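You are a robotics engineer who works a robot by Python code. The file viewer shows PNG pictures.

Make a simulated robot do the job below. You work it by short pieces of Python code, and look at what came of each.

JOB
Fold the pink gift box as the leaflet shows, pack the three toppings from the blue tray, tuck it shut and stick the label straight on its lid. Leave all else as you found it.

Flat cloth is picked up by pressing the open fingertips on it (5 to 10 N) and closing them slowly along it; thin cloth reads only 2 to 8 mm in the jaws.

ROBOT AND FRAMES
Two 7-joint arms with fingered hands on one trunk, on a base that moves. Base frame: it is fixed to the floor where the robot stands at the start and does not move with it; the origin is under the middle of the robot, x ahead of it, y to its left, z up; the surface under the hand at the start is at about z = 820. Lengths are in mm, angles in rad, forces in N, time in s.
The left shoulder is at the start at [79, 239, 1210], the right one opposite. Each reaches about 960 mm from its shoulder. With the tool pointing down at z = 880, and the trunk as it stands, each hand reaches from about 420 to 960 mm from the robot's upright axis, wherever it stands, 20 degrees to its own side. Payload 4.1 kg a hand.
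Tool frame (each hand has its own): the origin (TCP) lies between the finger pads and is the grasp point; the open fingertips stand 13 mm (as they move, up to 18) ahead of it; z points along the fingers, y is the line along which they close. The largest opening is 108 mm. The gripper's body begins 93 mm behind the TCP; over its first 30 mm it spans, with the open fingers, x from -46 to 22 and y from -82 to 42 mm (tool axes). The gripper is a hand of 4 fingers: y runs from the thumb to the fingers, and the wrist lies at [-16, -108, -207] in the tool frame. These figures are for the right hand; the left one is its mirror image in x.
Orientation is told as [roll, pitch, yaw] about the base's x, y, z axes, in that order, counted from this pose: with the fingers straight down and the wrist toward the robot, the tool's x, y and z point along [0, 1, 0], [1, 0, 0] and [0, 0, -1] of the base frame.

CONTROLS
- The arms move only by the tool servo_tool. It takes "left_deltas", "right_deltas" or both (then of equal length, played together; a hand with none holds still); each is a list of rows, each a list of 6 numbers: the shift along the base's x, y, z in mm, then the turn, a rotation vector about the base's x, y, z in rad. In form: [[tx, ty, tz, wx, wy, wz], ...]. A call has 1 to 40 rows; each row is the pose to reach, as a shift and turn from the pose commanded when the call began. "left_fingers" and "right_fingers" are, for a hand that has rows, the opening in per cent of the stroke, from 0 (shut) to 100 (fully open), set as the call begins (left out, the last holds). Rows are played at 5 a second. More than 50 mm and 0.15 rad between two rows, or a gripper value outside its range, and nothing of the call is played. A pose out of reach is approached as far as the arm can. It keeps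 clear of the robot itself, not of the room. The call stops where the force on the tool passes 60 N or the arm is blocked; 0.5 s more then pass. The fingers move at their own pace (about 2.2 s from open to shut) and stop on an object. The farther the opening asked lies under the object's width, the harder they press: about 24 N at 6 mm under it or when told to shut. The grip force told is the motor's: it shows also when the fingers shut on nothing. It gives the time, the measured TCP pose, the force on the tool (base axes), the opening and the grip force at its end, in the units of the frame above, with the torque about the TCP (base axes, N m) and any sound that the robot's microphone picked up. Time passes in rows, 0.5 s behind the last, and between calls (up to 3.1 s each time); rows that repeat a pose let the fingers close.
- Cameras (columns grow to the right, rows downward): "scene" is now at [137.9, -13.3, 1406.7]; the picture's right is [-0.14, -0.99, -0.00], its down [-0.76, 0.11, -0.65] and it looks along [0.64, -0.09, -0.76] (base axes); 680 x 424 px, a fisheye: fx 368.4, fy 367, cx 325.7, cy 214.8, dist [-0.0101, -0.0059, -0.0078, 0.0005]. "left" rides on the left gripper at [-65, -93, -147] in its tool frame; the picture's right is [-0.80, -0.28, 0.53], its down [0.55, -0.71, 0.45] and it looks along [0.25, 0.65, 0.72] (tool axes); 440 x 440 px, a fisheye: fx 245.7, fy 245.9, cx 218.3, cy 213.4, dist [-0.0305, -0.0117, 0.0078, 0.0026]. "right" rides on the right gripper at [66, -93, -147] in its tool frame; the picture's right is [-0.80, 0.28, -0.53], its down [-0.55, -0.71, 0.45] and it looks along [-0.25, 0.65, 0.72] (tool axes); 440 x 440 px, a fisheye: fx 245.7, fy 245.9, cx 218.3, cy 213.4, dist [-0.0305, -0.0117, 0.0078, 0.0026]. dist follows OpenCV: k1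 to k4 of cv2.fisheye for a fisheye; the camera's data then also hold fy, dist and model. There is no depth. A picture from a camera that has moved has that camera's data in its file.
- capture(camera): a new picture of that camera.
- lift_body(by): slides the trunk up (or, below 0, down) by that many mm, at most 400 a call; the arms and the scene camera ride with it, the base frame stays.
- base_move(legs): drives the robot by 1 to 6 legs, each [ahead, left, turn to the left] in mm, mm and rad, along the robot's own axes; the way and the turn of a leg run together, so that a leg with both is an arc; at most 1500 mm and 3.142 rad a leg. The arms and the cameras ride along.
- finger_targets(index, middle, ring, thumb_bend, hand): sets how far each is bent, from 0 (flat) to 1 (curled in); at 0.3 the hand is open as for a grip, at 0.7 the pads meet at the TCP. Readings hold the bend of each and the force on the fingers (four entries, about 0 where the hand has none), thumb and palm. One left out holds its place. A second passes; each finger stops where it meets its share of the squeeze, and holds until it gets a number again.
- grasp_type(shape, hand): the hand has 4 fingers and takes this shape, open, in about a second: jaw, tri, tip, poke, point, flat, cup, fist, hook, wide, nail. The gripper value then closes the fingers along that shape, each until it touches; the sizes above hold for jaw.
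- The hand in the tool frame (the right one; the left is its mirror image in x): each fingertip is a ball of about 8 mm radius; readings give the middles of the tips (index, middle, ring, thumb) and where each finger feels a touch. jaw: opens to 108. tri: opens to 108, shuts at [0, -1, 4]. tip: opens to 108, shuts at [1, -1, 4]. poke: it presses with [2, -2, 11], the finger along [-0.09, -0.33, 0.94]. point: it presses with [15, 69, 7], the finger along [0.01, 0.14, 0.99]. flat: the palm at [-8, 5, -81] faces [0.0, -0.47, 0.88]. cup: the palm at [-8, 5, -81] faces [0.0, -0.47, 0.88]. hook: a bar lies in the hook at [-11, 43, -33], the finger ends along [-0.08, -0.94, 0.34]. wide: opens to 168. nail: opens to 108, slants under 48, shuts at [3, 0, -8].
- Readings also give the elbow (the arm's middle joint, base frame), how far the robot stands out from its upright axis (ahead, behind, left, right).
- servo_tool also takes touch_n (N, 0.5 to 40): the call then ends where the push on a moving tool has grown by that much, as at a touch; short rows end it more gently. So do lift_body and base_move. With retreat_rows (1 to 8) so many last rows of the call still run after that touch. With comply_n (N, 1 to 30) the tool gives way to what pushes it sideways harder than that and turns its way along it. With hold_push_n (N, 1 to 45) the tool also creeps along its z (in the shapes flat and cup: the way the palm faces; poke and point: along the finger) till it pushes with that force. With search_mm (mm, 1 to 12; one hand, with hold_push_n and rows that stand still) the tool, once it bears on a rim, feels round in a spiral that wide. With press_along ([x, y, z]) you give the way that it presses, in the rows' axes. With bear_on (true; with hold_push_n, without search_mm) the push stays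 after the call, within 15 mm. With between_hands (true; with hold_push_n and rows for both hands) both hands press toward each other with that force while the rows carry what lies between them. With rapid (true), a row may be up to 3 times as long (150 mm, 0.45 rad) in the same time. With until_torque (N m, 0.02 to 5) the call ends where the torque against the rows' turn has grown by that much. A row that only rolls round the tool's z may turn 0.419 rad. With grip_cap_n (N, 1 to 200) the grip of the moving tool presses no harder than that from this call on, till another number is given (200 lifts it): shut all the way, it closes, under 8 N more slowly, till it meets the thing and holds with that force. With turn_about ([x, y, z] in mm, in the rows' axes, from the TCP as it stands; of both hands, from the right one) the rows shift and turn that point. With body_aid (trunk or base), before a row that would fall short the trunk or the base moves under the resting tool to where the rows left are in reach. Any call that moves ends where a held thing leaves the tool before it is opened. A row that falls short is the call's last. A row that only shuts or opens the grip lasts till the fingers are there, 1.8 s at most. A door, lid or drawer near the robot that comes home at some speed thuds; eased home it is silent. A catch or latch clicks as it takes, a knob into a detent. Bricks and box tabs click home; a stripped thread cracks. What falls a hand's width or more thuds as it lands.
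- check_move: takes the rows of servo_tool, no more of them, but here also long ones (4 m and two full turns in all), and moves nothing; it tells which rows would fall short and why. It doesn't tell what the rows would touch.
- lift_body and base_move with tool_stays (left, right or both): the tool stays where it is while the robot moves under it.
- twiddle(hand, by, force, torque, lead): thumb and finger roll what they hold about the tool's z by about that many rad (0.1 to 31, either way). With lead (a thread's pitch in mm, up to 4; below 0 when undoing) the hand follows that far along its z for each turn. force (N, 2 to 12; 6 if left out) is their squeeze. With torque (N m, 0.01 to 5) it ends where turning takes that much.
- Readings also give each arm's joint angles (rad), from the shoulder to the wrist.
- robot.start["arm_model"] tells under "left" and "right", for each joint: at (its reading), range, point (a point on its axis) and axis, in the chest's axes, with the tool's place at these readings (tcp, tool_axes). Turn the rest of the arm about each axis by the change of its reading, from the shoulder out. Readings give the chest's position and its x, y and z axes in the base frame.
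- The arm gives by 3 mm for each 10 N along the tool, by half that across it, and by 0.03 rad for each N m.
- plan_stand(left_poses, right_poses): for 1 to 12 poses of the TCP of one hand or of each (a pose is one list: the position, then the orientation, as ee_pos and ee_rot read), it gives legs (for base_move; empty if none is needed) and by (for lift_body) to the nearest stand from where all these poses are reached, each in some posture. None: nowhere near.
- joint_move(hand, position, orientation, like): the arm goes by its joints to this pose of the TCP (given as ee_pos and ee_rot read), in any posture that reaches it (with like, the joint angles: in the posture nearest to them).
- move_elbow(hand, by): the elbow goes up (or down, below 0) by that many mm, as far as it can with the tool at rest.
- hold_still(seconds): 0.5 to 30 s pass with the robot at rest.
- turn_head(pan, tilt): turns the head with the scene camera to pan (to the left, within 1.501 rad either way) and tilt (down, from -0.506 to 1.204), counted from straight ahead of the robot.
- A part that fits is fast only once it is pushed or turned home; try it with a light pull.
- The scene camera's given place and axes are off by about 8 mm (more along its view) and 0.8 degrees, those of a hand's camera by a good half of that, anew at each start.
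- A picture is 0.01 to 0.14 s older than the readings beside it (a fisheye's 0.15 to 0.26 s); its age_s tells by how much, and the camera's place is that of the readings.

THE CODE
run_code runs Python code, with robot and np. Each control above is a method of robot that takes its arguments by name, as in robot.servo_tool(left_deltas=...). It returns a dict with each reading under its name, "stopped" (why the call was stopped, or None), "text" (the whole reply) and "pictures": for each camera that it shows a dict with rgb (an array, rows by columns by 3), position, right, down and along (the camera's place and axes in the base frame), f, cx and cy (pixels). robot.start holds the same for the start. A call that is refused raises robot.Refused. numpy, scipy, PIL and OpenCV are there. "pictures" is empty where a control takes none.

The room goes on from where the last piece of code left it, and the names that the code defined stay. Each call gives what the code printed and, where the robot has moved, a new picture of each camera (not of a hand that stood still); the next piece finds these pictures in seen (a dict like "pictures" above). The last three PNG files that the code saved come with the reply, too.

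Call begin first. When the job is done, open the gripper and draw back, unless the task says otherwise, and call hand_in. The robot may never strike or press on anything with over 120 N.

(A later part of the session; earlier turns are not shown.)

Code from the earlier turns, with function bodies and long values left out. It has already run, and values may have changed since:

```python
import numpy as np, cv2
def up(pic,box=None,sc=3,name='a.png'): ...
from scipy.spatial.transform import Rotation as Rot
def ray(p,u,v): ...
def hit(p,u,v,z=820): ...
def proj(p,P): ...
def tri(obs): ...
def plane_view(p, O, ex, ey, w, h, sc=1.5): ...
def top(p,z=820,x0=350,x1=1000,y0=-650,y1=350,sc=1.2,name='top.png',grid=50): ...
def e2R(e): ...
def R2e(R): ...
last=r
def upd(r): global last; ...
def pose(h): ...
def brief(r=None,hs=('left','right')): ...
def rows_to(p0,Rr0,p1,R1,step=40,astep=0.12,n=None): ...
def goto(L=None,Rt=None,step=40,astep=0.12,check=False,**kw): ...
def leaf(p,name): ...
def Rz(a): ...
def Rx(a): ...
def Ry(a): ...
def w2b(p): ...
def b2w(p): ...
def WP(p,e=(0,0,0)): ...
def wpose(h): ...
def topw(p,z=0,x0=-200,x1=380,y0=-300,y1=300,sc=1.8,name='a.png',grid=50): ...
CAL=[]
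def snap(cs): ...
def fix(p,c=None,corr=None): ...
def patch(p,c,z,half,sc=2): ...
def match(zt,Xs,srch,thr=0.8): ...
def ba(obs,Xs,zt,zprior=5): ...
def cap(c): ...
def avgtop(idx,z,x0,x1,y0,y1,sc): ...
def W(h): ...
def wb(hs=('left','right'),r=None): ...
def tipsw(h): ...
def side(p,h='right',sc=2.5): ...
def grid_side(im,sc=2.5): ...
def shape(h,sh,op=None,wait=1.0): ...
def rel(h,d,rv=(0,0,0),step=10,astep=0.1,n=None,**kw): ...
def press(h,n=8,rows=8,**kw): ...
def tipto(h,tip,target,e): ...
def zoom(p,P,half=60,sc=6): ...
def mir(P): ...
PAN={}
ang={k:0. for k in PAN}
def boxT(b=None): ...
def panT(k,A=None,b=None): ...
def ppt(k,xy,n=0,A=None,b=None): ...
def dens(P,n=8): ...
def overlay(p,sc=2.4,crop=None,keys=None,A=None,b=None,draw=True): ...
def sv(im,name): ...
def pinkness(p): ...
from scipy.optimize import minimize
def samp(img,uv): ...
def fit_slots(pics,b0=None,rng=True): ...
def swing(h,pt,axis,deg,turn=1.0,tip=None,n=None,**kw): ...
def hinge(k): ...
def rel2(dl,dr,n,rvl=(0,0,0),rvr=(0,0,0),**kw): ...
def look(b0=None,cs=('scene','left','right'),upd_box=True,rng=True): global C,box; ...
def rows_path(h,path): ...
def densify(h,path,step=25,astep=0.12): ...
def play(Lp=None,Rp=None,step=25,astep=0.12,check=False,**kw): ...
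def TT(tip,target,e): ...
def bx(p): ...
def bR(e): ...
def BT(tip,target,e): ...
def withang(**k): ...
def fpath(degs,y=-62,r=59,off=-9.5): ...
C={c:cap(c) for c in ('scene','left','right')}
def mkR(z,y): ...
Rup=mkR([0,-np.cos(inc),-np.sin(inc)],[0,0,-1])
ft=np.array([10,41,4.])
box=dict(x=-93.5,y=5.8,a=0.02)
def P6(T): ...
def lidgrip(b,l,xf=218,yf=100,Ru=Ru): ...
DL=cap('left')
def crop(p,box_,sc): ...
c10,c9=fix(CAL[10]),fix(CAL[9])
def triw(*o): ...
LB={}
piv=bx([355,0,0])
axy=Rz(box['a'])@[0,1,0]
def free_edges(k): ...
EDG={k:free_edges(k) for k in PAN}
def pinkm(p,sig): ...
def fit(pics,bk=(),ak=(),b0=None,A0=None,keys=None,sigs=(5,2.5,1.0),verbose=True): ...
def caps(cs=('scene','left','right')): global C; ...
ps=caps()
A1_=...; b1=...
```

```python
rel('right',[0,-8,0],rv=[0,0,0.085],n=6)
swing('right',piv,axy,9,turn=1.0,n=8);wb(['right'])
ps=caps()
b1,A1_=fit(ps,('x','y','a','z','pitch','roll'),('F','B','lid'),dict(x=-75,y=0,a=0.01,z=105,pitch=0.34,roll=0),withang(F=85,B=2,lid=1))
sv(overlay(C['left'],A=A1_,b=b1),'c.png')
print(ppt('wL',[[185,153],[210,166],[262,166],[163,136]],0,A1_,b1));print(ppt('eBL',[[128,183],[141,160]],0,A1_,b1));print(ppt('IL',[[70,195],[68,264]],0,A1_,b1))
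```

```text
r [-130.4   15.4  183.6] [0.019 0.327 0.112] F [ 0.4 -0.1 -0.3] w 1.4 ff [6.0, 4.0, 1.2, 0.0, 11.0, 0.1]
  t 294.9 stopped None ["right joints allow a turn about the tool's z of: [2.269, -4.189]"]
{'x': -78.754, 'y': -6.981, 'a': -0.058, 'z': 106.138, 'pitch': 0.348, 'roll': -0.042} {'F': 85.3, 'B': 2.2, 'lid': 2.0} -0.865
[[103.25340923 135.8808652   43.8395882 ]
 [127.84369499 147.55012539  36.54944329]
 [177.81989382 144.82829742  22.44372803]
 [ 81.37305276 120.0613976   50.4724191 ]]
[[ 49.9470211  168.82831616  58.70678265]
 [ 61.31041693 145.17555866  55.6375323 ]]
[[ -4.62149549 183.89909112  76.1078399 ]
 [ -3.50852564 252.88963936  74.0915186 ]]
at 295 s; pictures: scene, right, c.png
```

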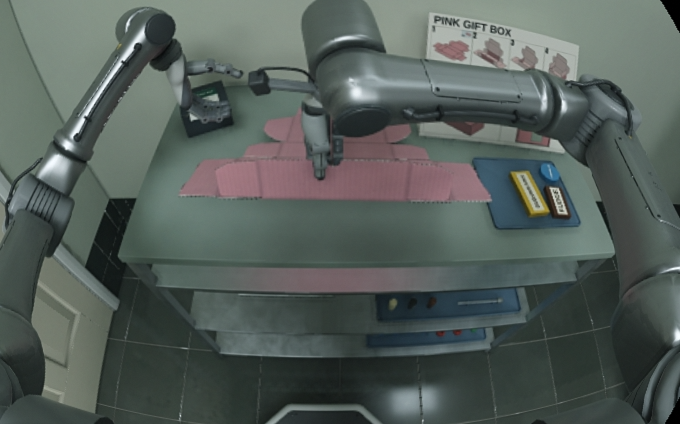

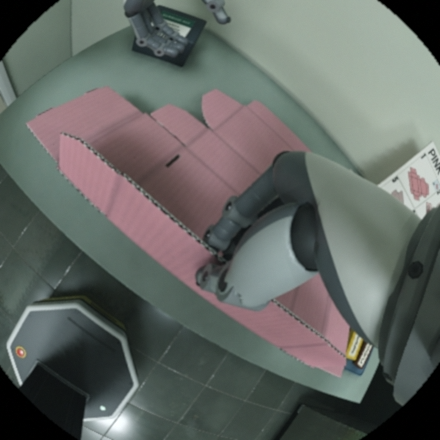

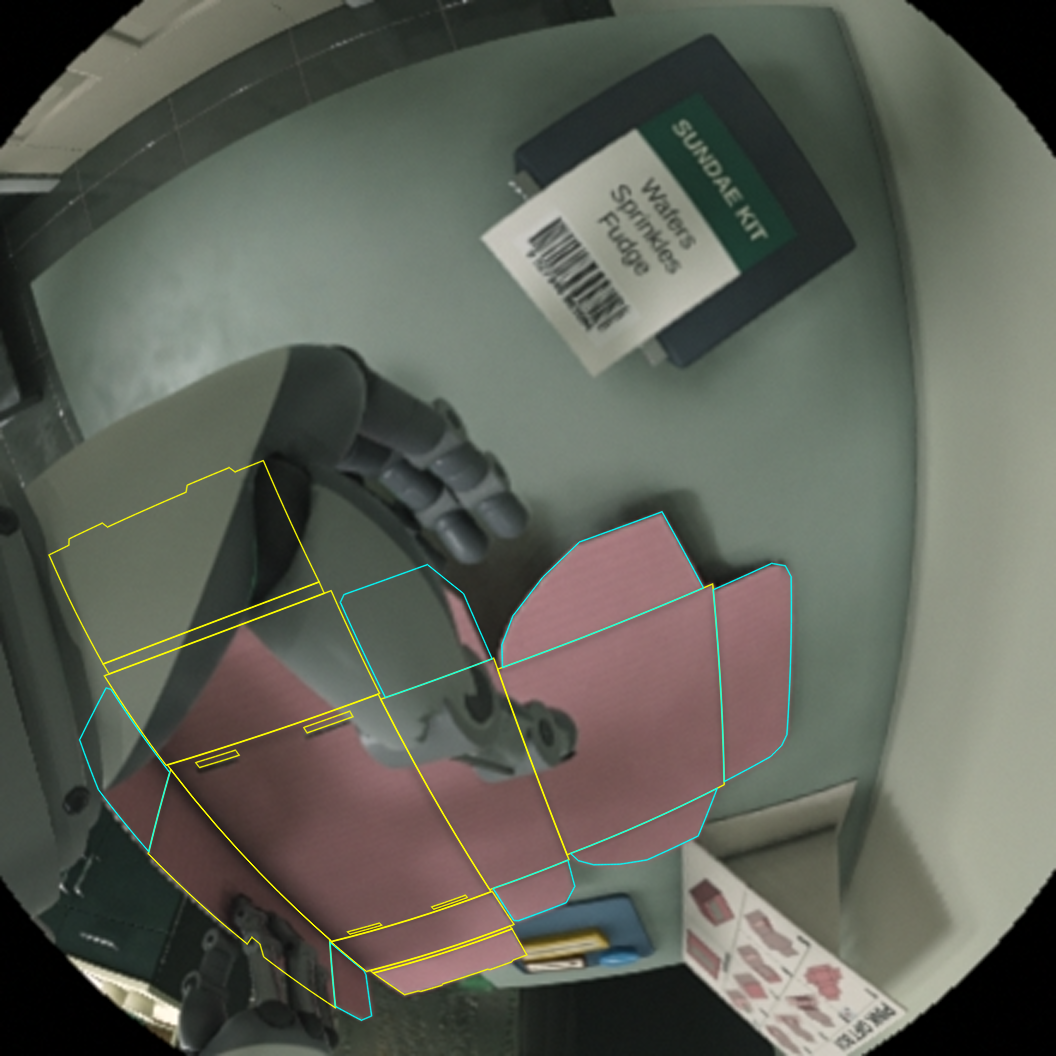

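```python
Ru=Rz(0.25)@Rup
print(play(Lp=[TT(ft,[110,170,130],Ru),TT(ft,[110,170,14],Ru),TT(ft,[130,85,14],Ru)],check=True))
play(Lp=[TT(ft,[110,170,130],Ru),TT(ft,[110,170,45],Ru)],step=20);wb(['left']);print(tipsw('left'),b2w(last['left_elbow']))
play(Lp=[TT(ft,[110,170,15],Ru)],step=5,touch_n=3);wb(['left']);print(tipsw('left'))
```

```text
every row is in reach
l [123.5 157.5  84.6] [-0.012  1.101  1.809] F [-0.4 -0.6  0.4] w 65.5 ff [0.0, 0.1, 0.1, 0.0, 0.0, 0.0]
  t 297.0 stopped None ["left joints allow a turn about the tool's z of: [2.967, -0.698]"]
[[127.52706216 173.3798403   47.07364247]
 [110.4623706  169.09478614  45.99447023]
 [ 92.60775674 169.06472669  48.11858425]
 [123.96007349 136.30343552 118.92868265]] [-251.71436525  389.88409923  215.7       ]
l [123.1 159.5  52. ] [0.012 1.097 1.832] F [ 0.4 -0.1  0.5] w 65.3 ff [0.1, 0.5, 0.1, 0.0, 0.0, 0.1]
  t 298.9 stopped None ["left joints allow a turn about the tool's z of: [2.793, -0.698]"]
[[126.67054106 175.41586236  14.44850049]
 [110.48383042 171.31607842  14.89813408]
 [ 91.7726595  171.04267027  15.89177933]
 [123.99418773 138.24959132  86.29580685]]
at 299 s; pictures: scene, left
```

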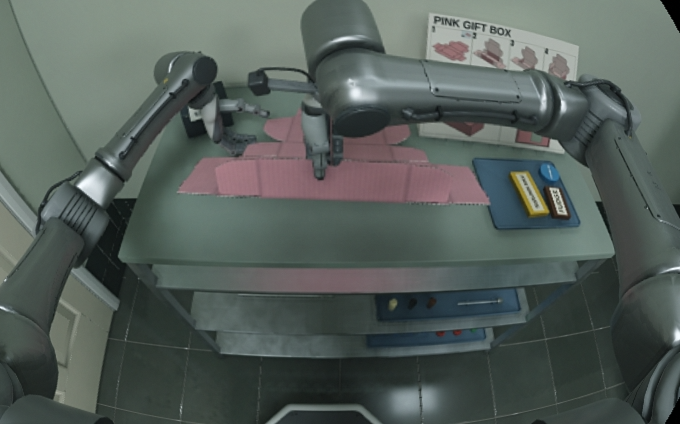

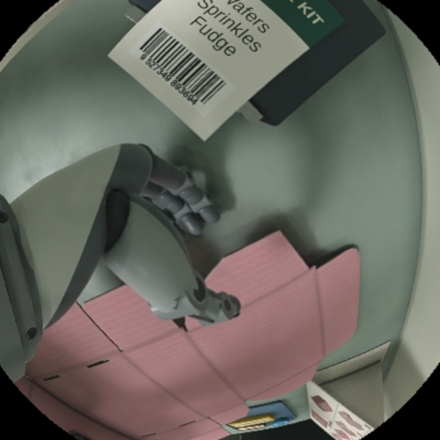

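```python
play(Lp=[TT(ft,[112,168,17],Ru),TT(ft,[124,115,17],Ru),TT(ft,[130,85,28],Ru)],step=8);wb()
ps=caps()
b1,A1_=fit(ps,('x','y','a','z','pitch','roll'),('F','B','lid','wL'),b1,A1_)
sv(overlay(C['left'],A=A1_,b=b1),'c.png')
def inpan(k,P,A=None,b=None):
    T=panT(k,A,b); return (np.asarray(P)-T[:3,3])@T[:3,:3]
print(inpan('lid',tipsw('left'),A1_,b1))
```

```text
l [143.9  70.   66.3] [-0.009  1.099  1.814] F [ 0.2  0.8 -1.1] w 65.5 ff [0.8, 0.0, 0.1, 0.1, 0.0, 0.1]
r [-130.2   15.1  183.3] [0.02  0.327 0.108] F [-1.2 -1.2  0.1] w 0.8 ff [7.6, 3.7, 0.1, 0.0, 11.6, 0.1]
  t 302.0 stopped None ["left joints allow a turn about the tool's z of: [2.967, -0.524]"]
{'x': -82.45, 'y': -8.191, 'a': -0.155, 'z': 105.672, 'pitch': 0.346, 'roll': 0.009} {'F': 87.7, 'B': 2.5, 'lid': 2.1, 'wL': 0.7} -0.767
[[227.70651266 129.51939217 -11.68287051]
 [211.45007258 121.79520763 -15.98346685]
 [193.43480803 118.58060704 -20.01913114]
 [209.84234966  91.73540007  57.95822096]]
at 302 s; pictures: scene, left, c.png
```

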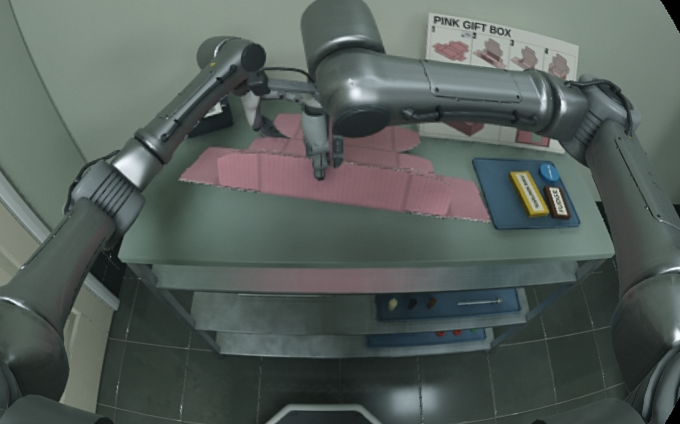

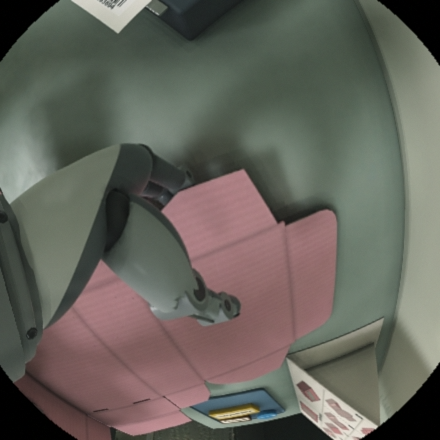

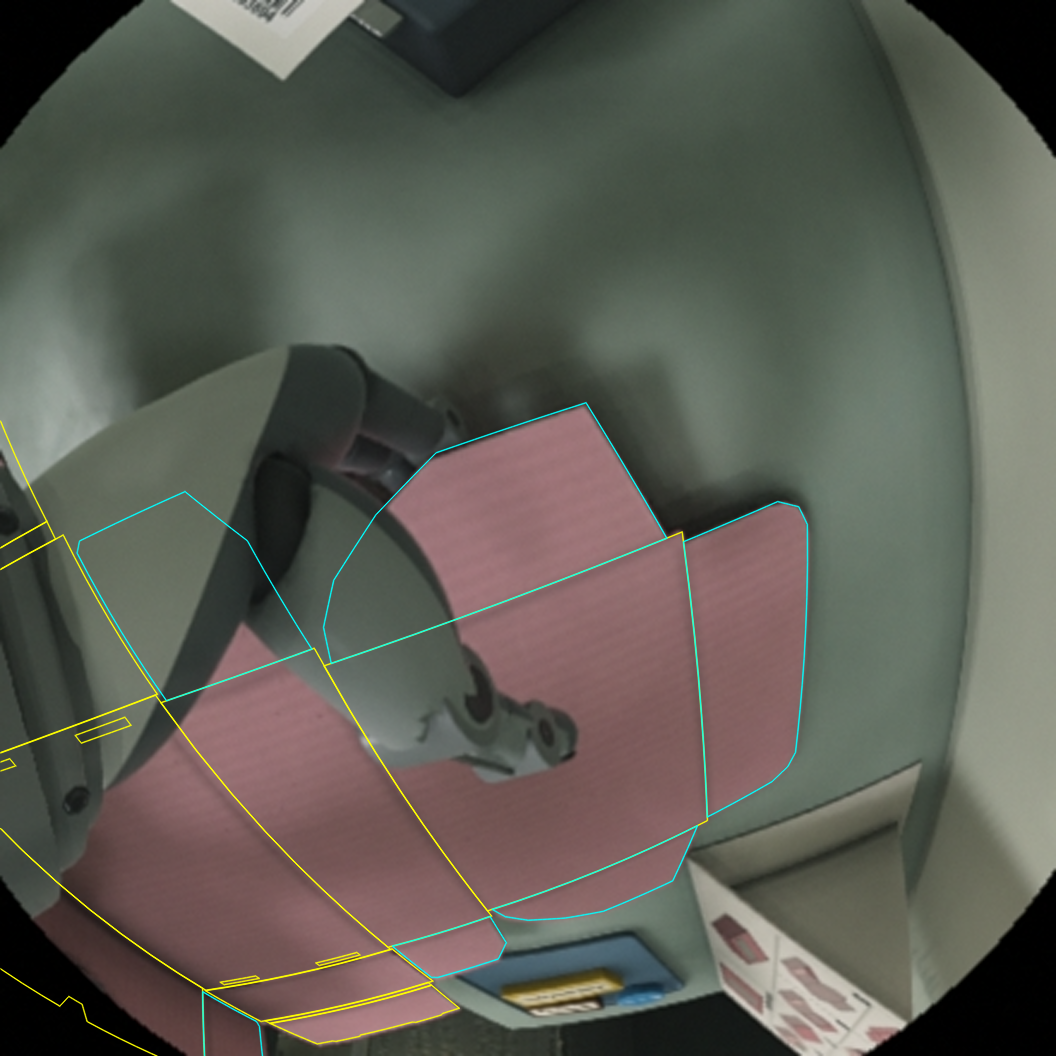

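```python
inc=np.radians(8); Rup2=Rz(0.1)@mkR([0,-np.cos(inc),-np.sin(inc)],[0,0,-1])
pa=[(np.array([140,70,68.]),Rup2)]
print(play(Lp=pa,check=True))
play(Lp=pa,astep=0.05)
upd(robot.servo_tool(left_deltas=[[0]*6]*9,left_fingers=0,grip_cap_n=8));wb()
ps=caps()
b1,A1_=fit(ps,('x','y','a','z','pitch','roll'),('F','B','lid','wL'),dict(b1,z=112,pitch=0.25,roll=0.05),A1_,sigs=(8,5,2.5,1))
sv(overlay(C['left'],A=A1_,b=b1),'c.png')
print(inpan('lid',tipsw('left'),A1_,b1))
```

```text
every row is in reach
l [138.5  72.3  68. ] [-0.026  1.428  1.646] F [-0.3 -0.3 -0.4] w 14.5 ff [0.3, 0.5, 0.0, 0.0, 0.0, 0.0]
r [-130.3   15.4  183.2] [0.02  0.327 0.111] F [ 0.1 -0.6 -0.4] w 1.6 ff [7.1, 3.0, 0.6, 0.0, 10.3, 0.0]
  t 311.9 stopped stopped in row 9 (left hand): the held thing left the tool; the commanded pose is now the measured one ["left joints allow a turn about the tool's z of: [1.396, -0.349]", 'stopped in row 9 (left hand): the held thing left the tool; the commanded pose is now the measured one']
{'x': -81.083, 'y': -7.947, 'a': -0.137, 'z': 107.033, 'pitch': 0.326, 'roll': 0.047} {'F': 87.5, 'B': 3.2, 'lid': 1.4, 'wL': -1.5} -0.764
[[224.87691112 111.34650712 -10.66769715]
 [206.04774023 106.43022154  -9.20057075]
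 [188.89858296 106.20129599 -15.34174311]
 [214.25233467 111.37531279  10.55723031]]
at 312 s; pictures: scene, left, c.png
```

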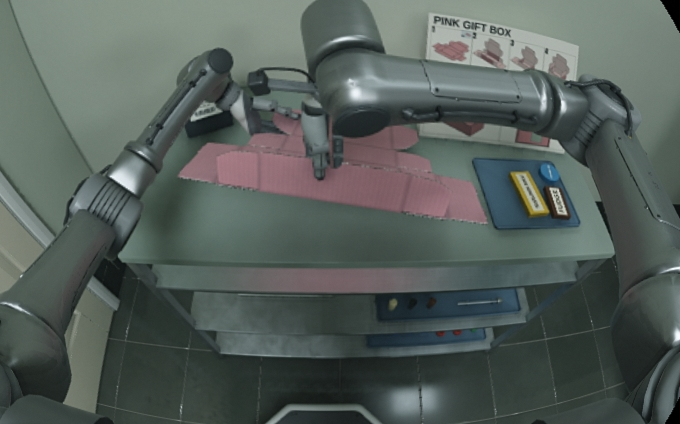

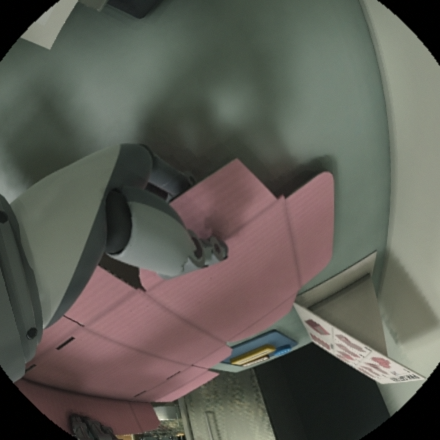

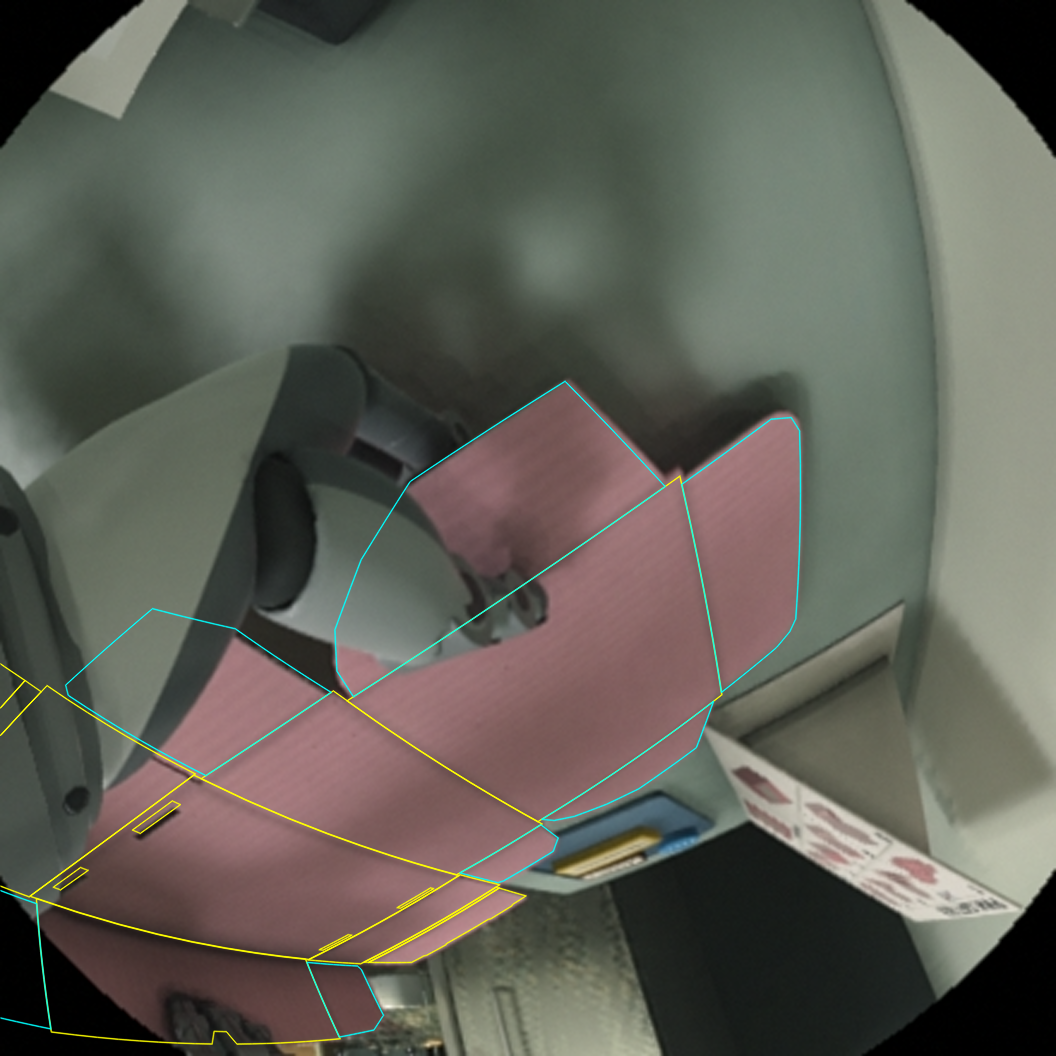

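```python
rel('left',[0,-12,0],n=4)
upd(robot.servo_tool(left_deltas=[[0]*6]*6,left_fingers=0,grip_cap_n=8));wb()
ps=caps()
b1,A1_=fit(ps,('x','y','a','z','pitch','roll'),('F','B','lid','wL'),b1,A1_,sigs=(2.5,1))
gl=inpan('lid',wpose('left')[0],A1_,b1); gr=inpan('F',wpose('right')[0],A1_,b1);print(gl,gr)
# intermediate and final configurations
def conf(b,A): return ppt('lid',gl[:2],gl[2],A,b),ppt('F',gr[:2],gr[2],A,b)
b2=dict(x=-82,y=3,a=0,z=50,pitch=0.1);A2_=withang(F=88,B=7,lid=4)
b3=dict(x=-85,y=5,a=0,z=3);A3_=withang(F=88,B=22,lid=10)
print(conf(b2,A2_),conf(b3,A3_))
```

```text
l [139.7  65.3  67. ] [-0.025  1.428  1.647] F [-0.1 -0.1 -0.7] w 9.3 ff [0.1, 0.4, 0.0, 0.0, 0.0, 0.0]
r [-130.3   15.4  183.2] [0.019 0.326 0.11 ] F [-0.7  0.5 -0.2] w 1.9 ff [7.5, 2.8, 0.2, 0.0, 10.2, 0.0]
  t 315.5 stopped None ["left joints allow a turn about the tool's z of: [1.396, -0.349]"]
{'x': -80.827, 'y': -9.037, 'a': -0.155, 'z': 107.147, 'pitch': 0.317, 'roll': 0.045} {'F': 88.0, 'B': 2.3, 'lid': 1.5, 'wL': -2.0} -0.801
[210.07931531 108.59710287  12.7662993 ] [-128.07110605   18.89224355    3.19149341]
(array([126.24198861, 111.59710287,  64.31577017]), array([-149.45841176,   21.89224355,  112.18764265])) (array([103.29174326, 113.59710287,  76.22298354]), array([-158.1800554 ,   23.89224355,   58.14985349]))
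at 316 s; pictures: scene, left
```

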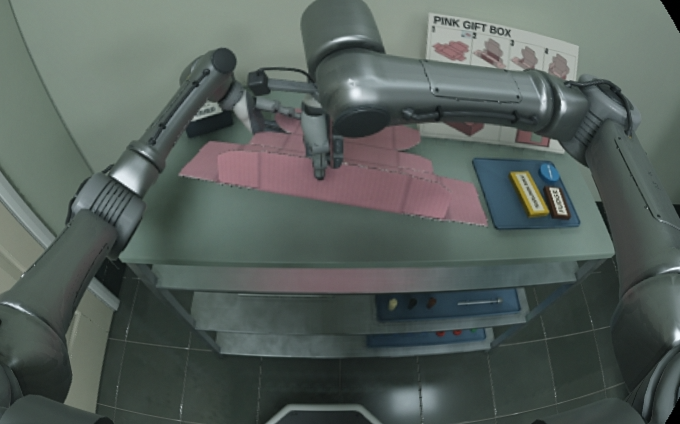

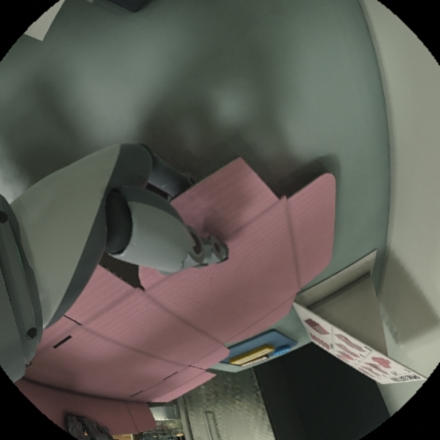

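```python
print(last['left_fingertips'],last['left_bend'])
upd(robot.servo_tool(left_deltas=[[0]*6]*12,left_fingers=0,grip_cap_n=10));wb();print(last['left_fingertips'],last['left_bend'],last['left_grasp_force'])
```

```text
[[-8.6, 24.8, 3.9], [9.5, 20.0, 3.7], [27.7, 23.3, -0.3], [-3.0, 4.0, 2.1]] [0.58, 0.61, 0.59, 0.71]
l [139.7  65.3  67. ] [-0.025  1.426  1.649] F [-1.  -1.   0.9] w 7.5 ff [2.8, 2.4, 0.1, 0.0, 4.7, 0.0]
r [-130.2   15.3  183.2] [0.019 0.326 0.111] F [-0.9 -0.4  0.2] w 1.0 ff [8.0, 2.6, 0.1, 0.1, 10.2, 0.1]
  t 318.6 stopped None ["left joints allow a turn about the tool's z of: [1.396, -0.349]"]
[[-9.3, 23.1, 4.5], [10.0, 17.3, 3.7], [27.2, 19.1, 0.8], [-4.3, 5.9, 0.7]] [0.59, 0.62, 0.62, 0.7] 9.9
at 319 s; pictures: scene
```

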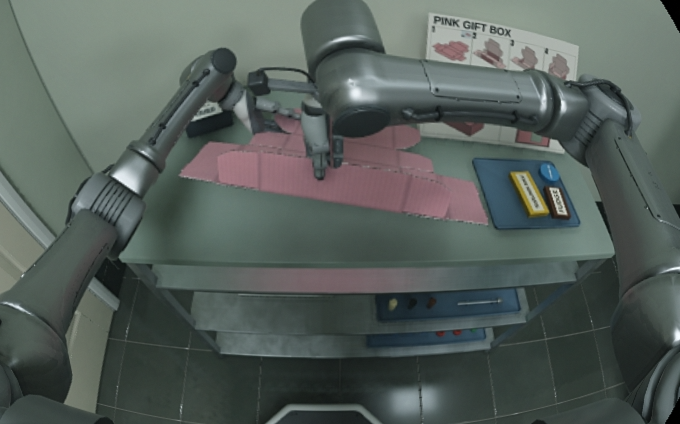

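```python
inc=np.radians(8); Rl0=mkR([0,-np.cos(inc),-np.sin(inc)],[0,0,-1])
def Rlid(deg,yw=0.2): return Ry(-np.radians(deg))@Rz(yw)@Rl0
l2,r2=conf(b2,A2_); l3,r3=conf(b3,A3_)
def both(Lt,Rt,n,check=False,**kw):
    def lin(h,T):
        p,Rm=wpose(h); rv=Rot.from_matrix(T[1]@Rm.T).as_rotvec()
        return [(p+(np.array(T[0])-p)*i/n,Rot.from_rotvec(rv*i/n).as_matrix()@Rm) for i in range(1,n+1)]
    return play(Lp=lin('left',Lt),Rp=lin('right',Rt),step=50,astep=0.15,check=check,**kw)
print(both((l2,Rlid(12)),(r2,e2R([0,0.12,0.09])),12,check=True))
both((l2,Rlid(12)),(r2,e2R([0,0.12,0.09])),12);wb()
ps=caps()
b1,A1_=fit(ps,('x','y','a','z','pitch','roll'),('F','B','lid','wL'),dict(b2,roll=0),A2_,sigs=(8,5,2.5,1))
sv(overlay(C['right'],A=A1_,b=b1),'c.png')
```

```text
every row is in reach
l [127.6 111.2  65.4] [-1.136  1.345  0.644] F [ 1.7 -0.6  0.4] w 8.8 ff [2.5, 2.9, 0.1, 0.1, 4.9, 0.1]
r [-149.6   22.1  112.4] [-0.002  0.121  0.093] F [-0.8  0.6 -0.3] w 1.9 ff [3.3, 2.9, 4.1, 0.0, 11.1, 0.0]
  t 321.5 stopped None ["left joints allow a turn about the tool's z of: [1.222, -0.698]", "right joints allow a turn about the tool's z of: [1.222, -4.712]"]
{'x': -88.704, 'y': 10.392, 'a': -0.018, 'z': 50.64, 'pitch': 0.106, 'roll': 0.141} {'F': 92.0, 'B': 2.8, 'lid': 0.8, 'wL': -2.0} -0.773
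at 322 s; pictures: scene, right, left, c.png
```

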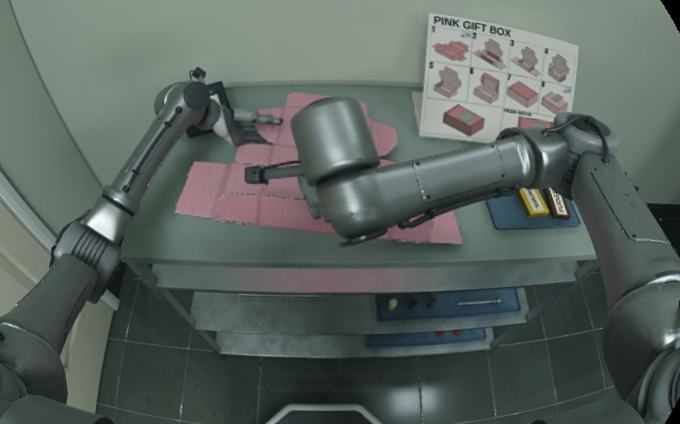

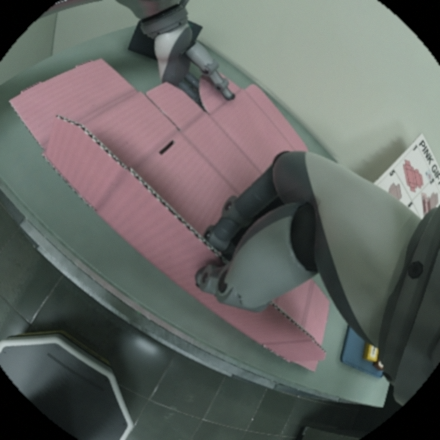

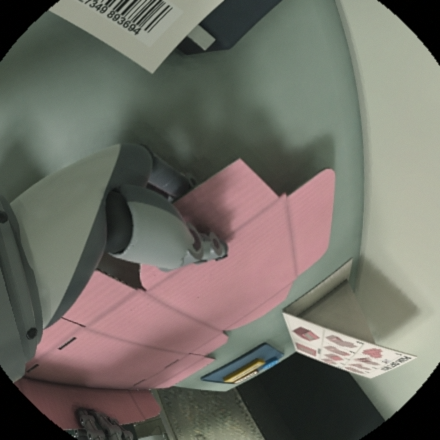

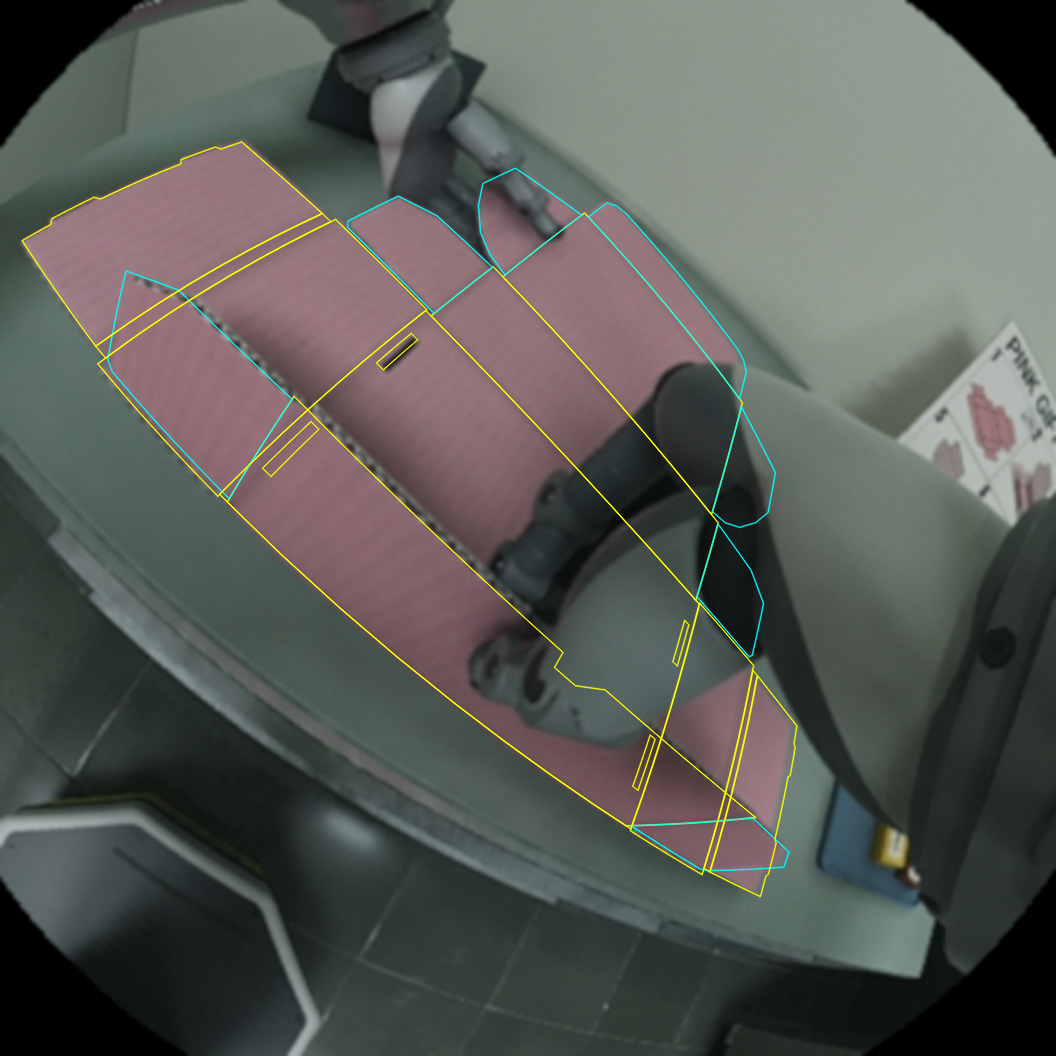

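```python
both(([117,112,70],Rlid(20)),([-166,22,59],e2R([0,-0.1,0.09])),10);wb()
upd(robot.servo_tool(right_deltas=[[0]*6]*5,right_fingers=40));
rel('right',[0,0,60],step=15)
play(Rp=[TT([0,0,0],[-110,-40,150],[0,0,0.9])],step=30,right_fingers=100);wb()
ps=caps()
b1,A1_=fit(ps,('x','y','a','z','pitch','roll'),('F','B','lid','wL'),dict(x=-88,y=8,a=0,z=15,pitch=-0.17,roll=0.02),withang(F=90,B=2,lid=1),sigs=(8,5,2.5,1))
sv(overlay(C['right'],A=A1_,b=b1),'c.png')
```

```text
l [115.6 111.5  68.7] [-1.38   1.221  0.419] F [ 1.4 -0.8 -0.6] w 8.7 ff [1.8, 3.1, 0.1, 0.1, 4.2, 0.0]
r [-166.2   22.6   60.1] [-0.003 -0.097  0.091] F [-1.4  0.8  0.5] w 0.6 ff [1.8, 2.7, 5.8, 0.1, 11.3, 0.0]
  t 324.0 stopped None ["left joints allow a turn about the tool's z of: [1.222, -1.047]", "right joints allow a turn about the tool's z of: [0.873, -4.014]"]
l [115.6 111.2  68.6] [-1.377  1.222  0.422] F [-0.1  0.6  0.3] w 7.8 ff [1.8, 3.4, 0.0, 0.0, 4.8, 0.0]
r [-108.9  -39.9  150.8] [0.003 0.002 0.897] F [ 0.3 -0.1  0. ] w 105.9 ff [0.1, 0.1, 0.0, 0.0, 0.0, 0.0]
  t 331.0 stopped None ["right joints allow a turn about the tool's z of: [2.094, -3.84]"]
{'x': -91.345, 'y': 4.374, 'a': 0.007, 'z': 15.596, 'pitch': -0.17, 'roll': 0.005} {'F': 90.4, 'B': -2.0, 'lid': 4.9, 'wL': -1.3} -0.871
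at 331 s; pictures: scene, right, left, c.png
```

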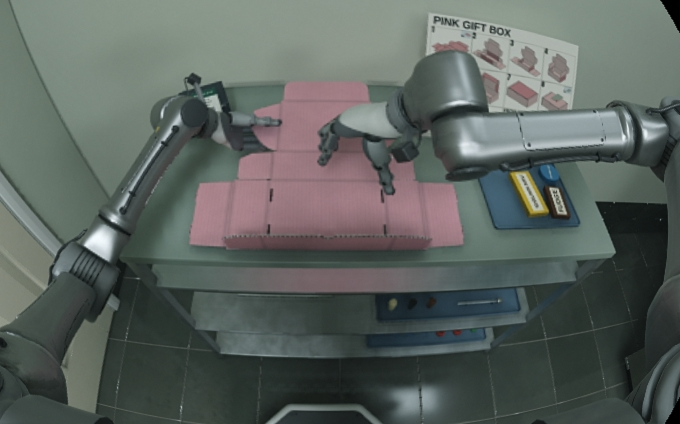

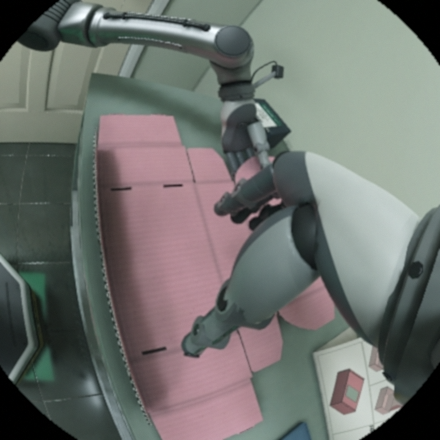

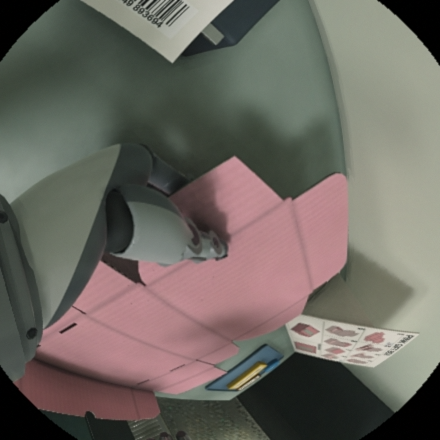

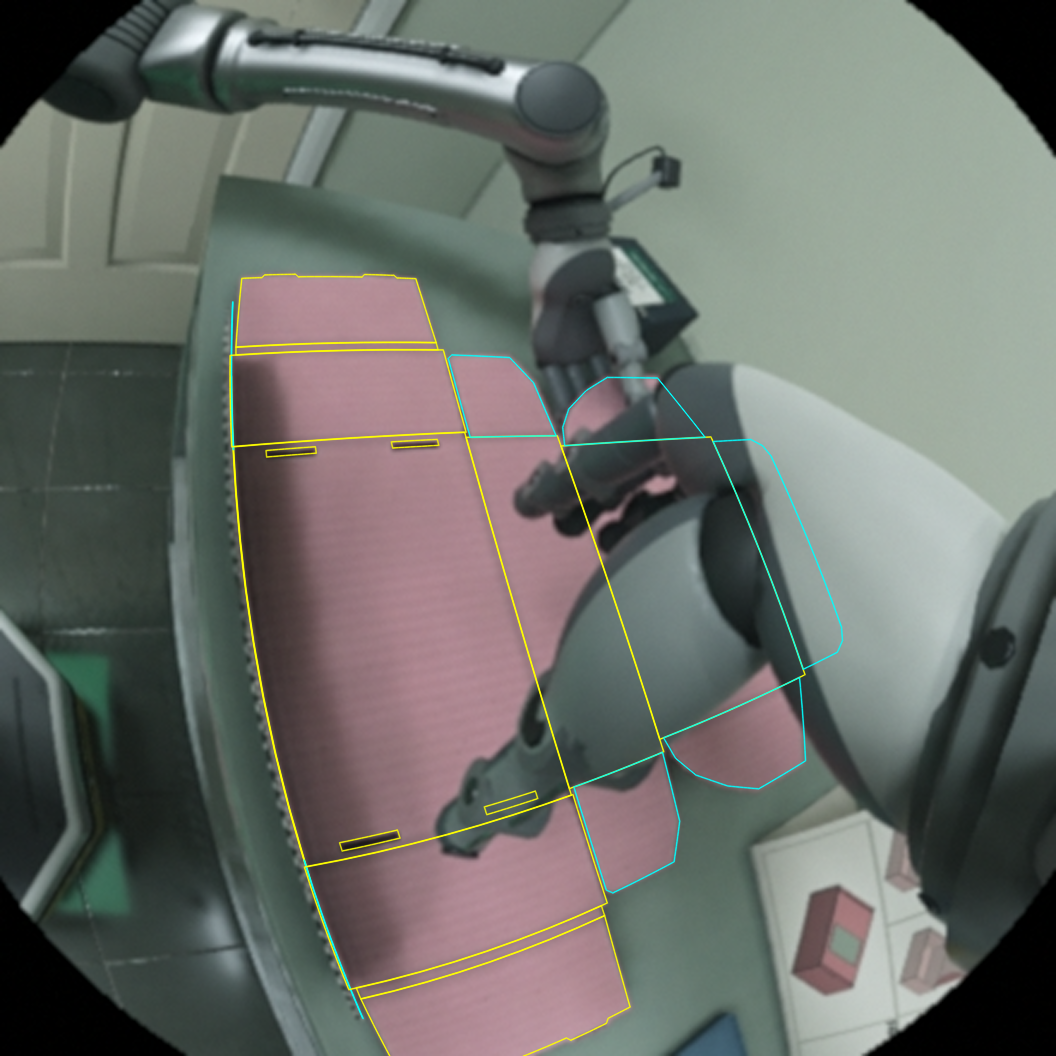

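```python
box=dict(x=-91,y=4.5,a=0.007); ang['F']=90
Rh=e2R([0,-0.015,1.25])
play(Rp=[BT([0,0,0],[-12,0,130],Rh),BT([0,0,0],[-12,0,45],Rh)],step=25);wb(['right'])
pl_,Rl_=wpose('left')
both((pl_+[-5,0,0],Rlid(24)),BT([0,0,0],[-12,0,17],Rh),10);wb()
press('right',20,rows=10);wb()
ps=caps()
b1,A1_=fit(ps,('x','y','a'),('F','B','lid','wL'),box,withang(F=90,B=18,lid=9),sigs=(5,2.5,1))
sv(overlay(C['right'],A=A1_,b=b1),'c.png')
gl=inpan('lid',wpose('left')[0],A1_,b1);print(gl)
```

```text
r [-103.9    6.6   45.8] [ 0.003 -0.02   1.264] F [-0.6 -0.3  0.1] w 105.9 ff [0.0, 0.1, 0.0, 0.0, 0.1, 0.0]
  t 333.1 stopped None ["right joints allow a turn about the tool's z of: [2.443, -0.175]"]
l [110.4 111.3  69.5] [-1.457  1.156  0.341] F [-1.6 -0.  -2.4] w 7.8 ff [1.2, 4.3, 1.2, 0.0, 4.5, 0.1]
r [-102.5    3.1   18. ] [-1.000e-03 -3.000e-02  1.253e+00] F [1.1 1.4 5.4] w 105.2 ff [0.1, 5.1, 0.0, 0.0, 0.0, 0.0]
  t 335.6 stopped None ["left joints allow a turn about the tool's z of: [1.047, -1.222]", "right joints allow a turn about the tool's z of: [1.745, -0.175]"]
l [110.1 112.1  69.7] [-1.456  1.159  0.338] F [-2.4  0.6 -5.1] w 7.7 ff [1.5, 4.5, 1.8, 0.0, 4.8, 0.1]
r [-100.4    4.1   14.2] [-0.01  -0.034  1.249] F [-0.2 -4.9 22.1] w 102.2 ff [0.0, 13.0, 0.0, 0.0, 9.5, 0.1]
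  t 338.1 stopped None ["right joints allow a turn about the tool's z of: [1.745, -0.175]"]
{'x': -90.316, 'y': 3.254, 'a': 0.003} {'F': 88.4, 'B': 22.4, 'lid': 3.3, 'wL': -5.5} -0.69
[217.92823939 108.30650719  10.6573319 ]
at 338 s; pictures: scene, right, left, c.png
```

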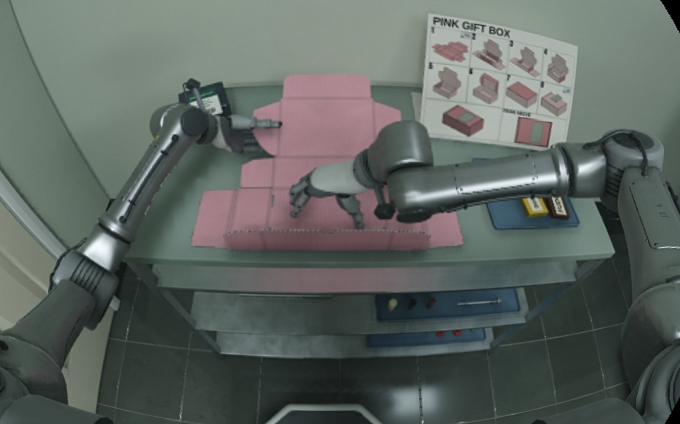

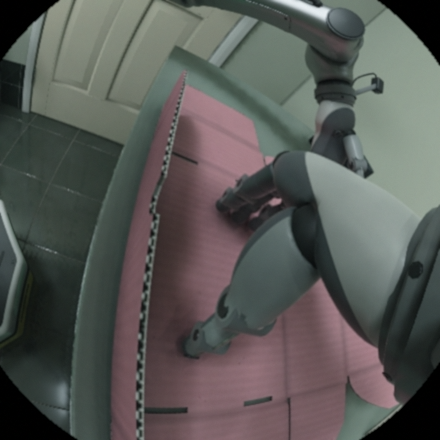

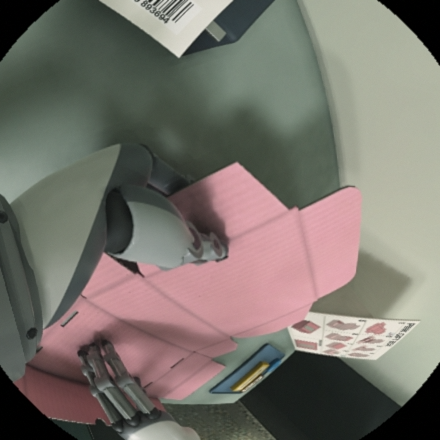

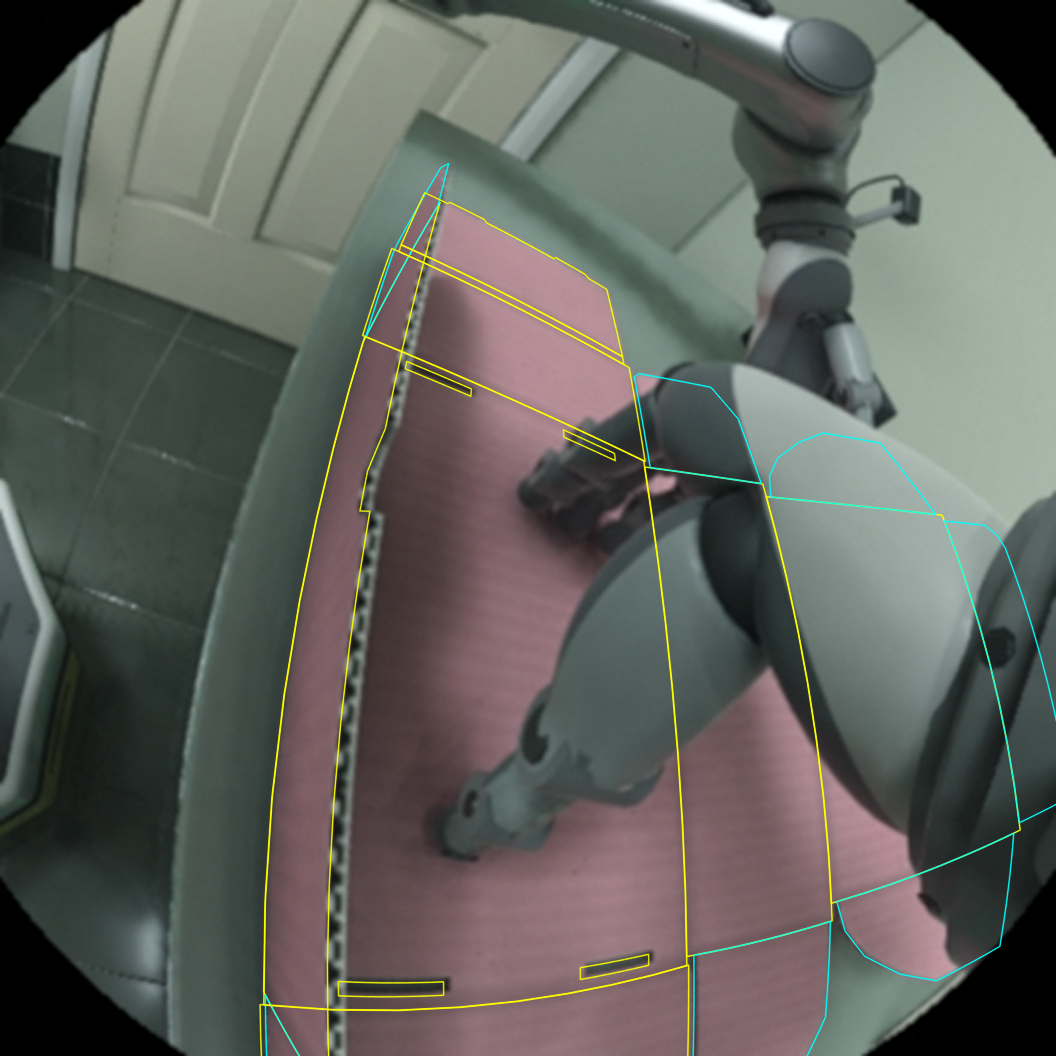

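```python
box=dict(x=-90.5,y=3.5,a=0.004)
upd(robot.servo_tool(left_deltas=[[0]*6]*5,left_fingers=20));wb(['left']);print(last['left_fingertips'])
def lidp(b,l,xf=214,yf=100): return (ppt('lid',[xf,yf],10,withang(B=b,lid=l)),Rlid(b+l-3,0.1))
print(play(Lp=[lidp(b,10) for b in (25,45,60,75,90,105,125)],check=True,step=45,astep=0.15))
for b in (26,38,50,62,74):
    play(Lp=[lidp(b,10)],step=8);wb(['left'])
ps=caps()
b1,A1_=fit(ps,('x','y','a'),('F','B','lid','wL'),box,withang(F=90,B=74,lid=10),sigs=(5,2.5,1))
sv(overlay(C['scene'],2.5,(130,0,530,280),A=A1_,b=b1),'a.png');sv(overlay(C['left'],A=A1_,b=b1),'c.png')
print(inpan('lid',wpose('left')[0],A1_,b1))
```

```text
l [109.9 112.4  69.5] [-1.457  1.159  0.338] F [-0.   0.2 -1.4] w 27.1 ff [1.0, 0.3, 0.3, 0.0, 0.0, 0.0]
  t 345.3 stopped None ["left joints allow a turn about the tool's z of: [1.047, -1.222]"]
[[-9.2, 23.6, 4.5], [9.9, 24.7, 4.4], [28.1, 24.1, 0.5], [0.9, -20.0, 3.1]]
every row is in reach
l [ 97.5 104.1  80.7] [-1.453  0.99   0.26 ] F [ 1.7  1.1 -2.2] w 27.1 ff [1.4, 0.3, 0.6, 0.1, 0.1, 0.0]
  t 346.6 stopped None ["left joints allow a turn about the tool's z of: [0.873, -1.396]"]
l [ 76.7 104.5 103.7] [-1.527  0.79   0.203] F [ 1.   0.7 -2.1] w 26.2 ff [1.0, 0.2, 1.1, 0.0, 0.1, 0.1]
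  t 348.0 stopped None ["left joints allow a turn about the tool's z of: [0.698, -1.745]"]
l [ 55.4 104.5 120.7] [-1.585  0.581  0.161] F [ 3.1  0.5 -0.9] w 27.8 ff [0.8, 0.3, 1.2, 0.0, 0.0, 0.0]
  t 349.5 stopped None ["left joints allow a turn about the tool's z of: [0.524, -2.269]"]
l [ 29.  102.7 132.3] [-1.613  0.376  0.152] F [ 2.3  1.1 -0.7] w 26.2 ff [0.6, 0.4, 1.2, 0.0, 0.1, 0.0]
  t 350.8 stopped None ["left joints allow a turn about the tool's z of: [2.443, -2.793]"]
l [  1.2 103.6 140.1] [-1.652  0.172  0.136] F [ 1.5  0.7 -2.3] w 26.1 ff [0.5, 0.3, 1.1, 0.0, 0.1, 0.1]
  t 352.2 stopped None ["left joints allow a turn about the tool's z of: [6.283, -2.967]"]
{'x': -90.343, 'y': 4.038, 'a': 0.004} {'F': 88.0, 'B': 77.3, 'lid': 2.9, 'wL': -1.7} -0.719
[214.14232231  99.14322455   9.91747937]
at 353 s; pictures: scene, left, a.png, c.png
```

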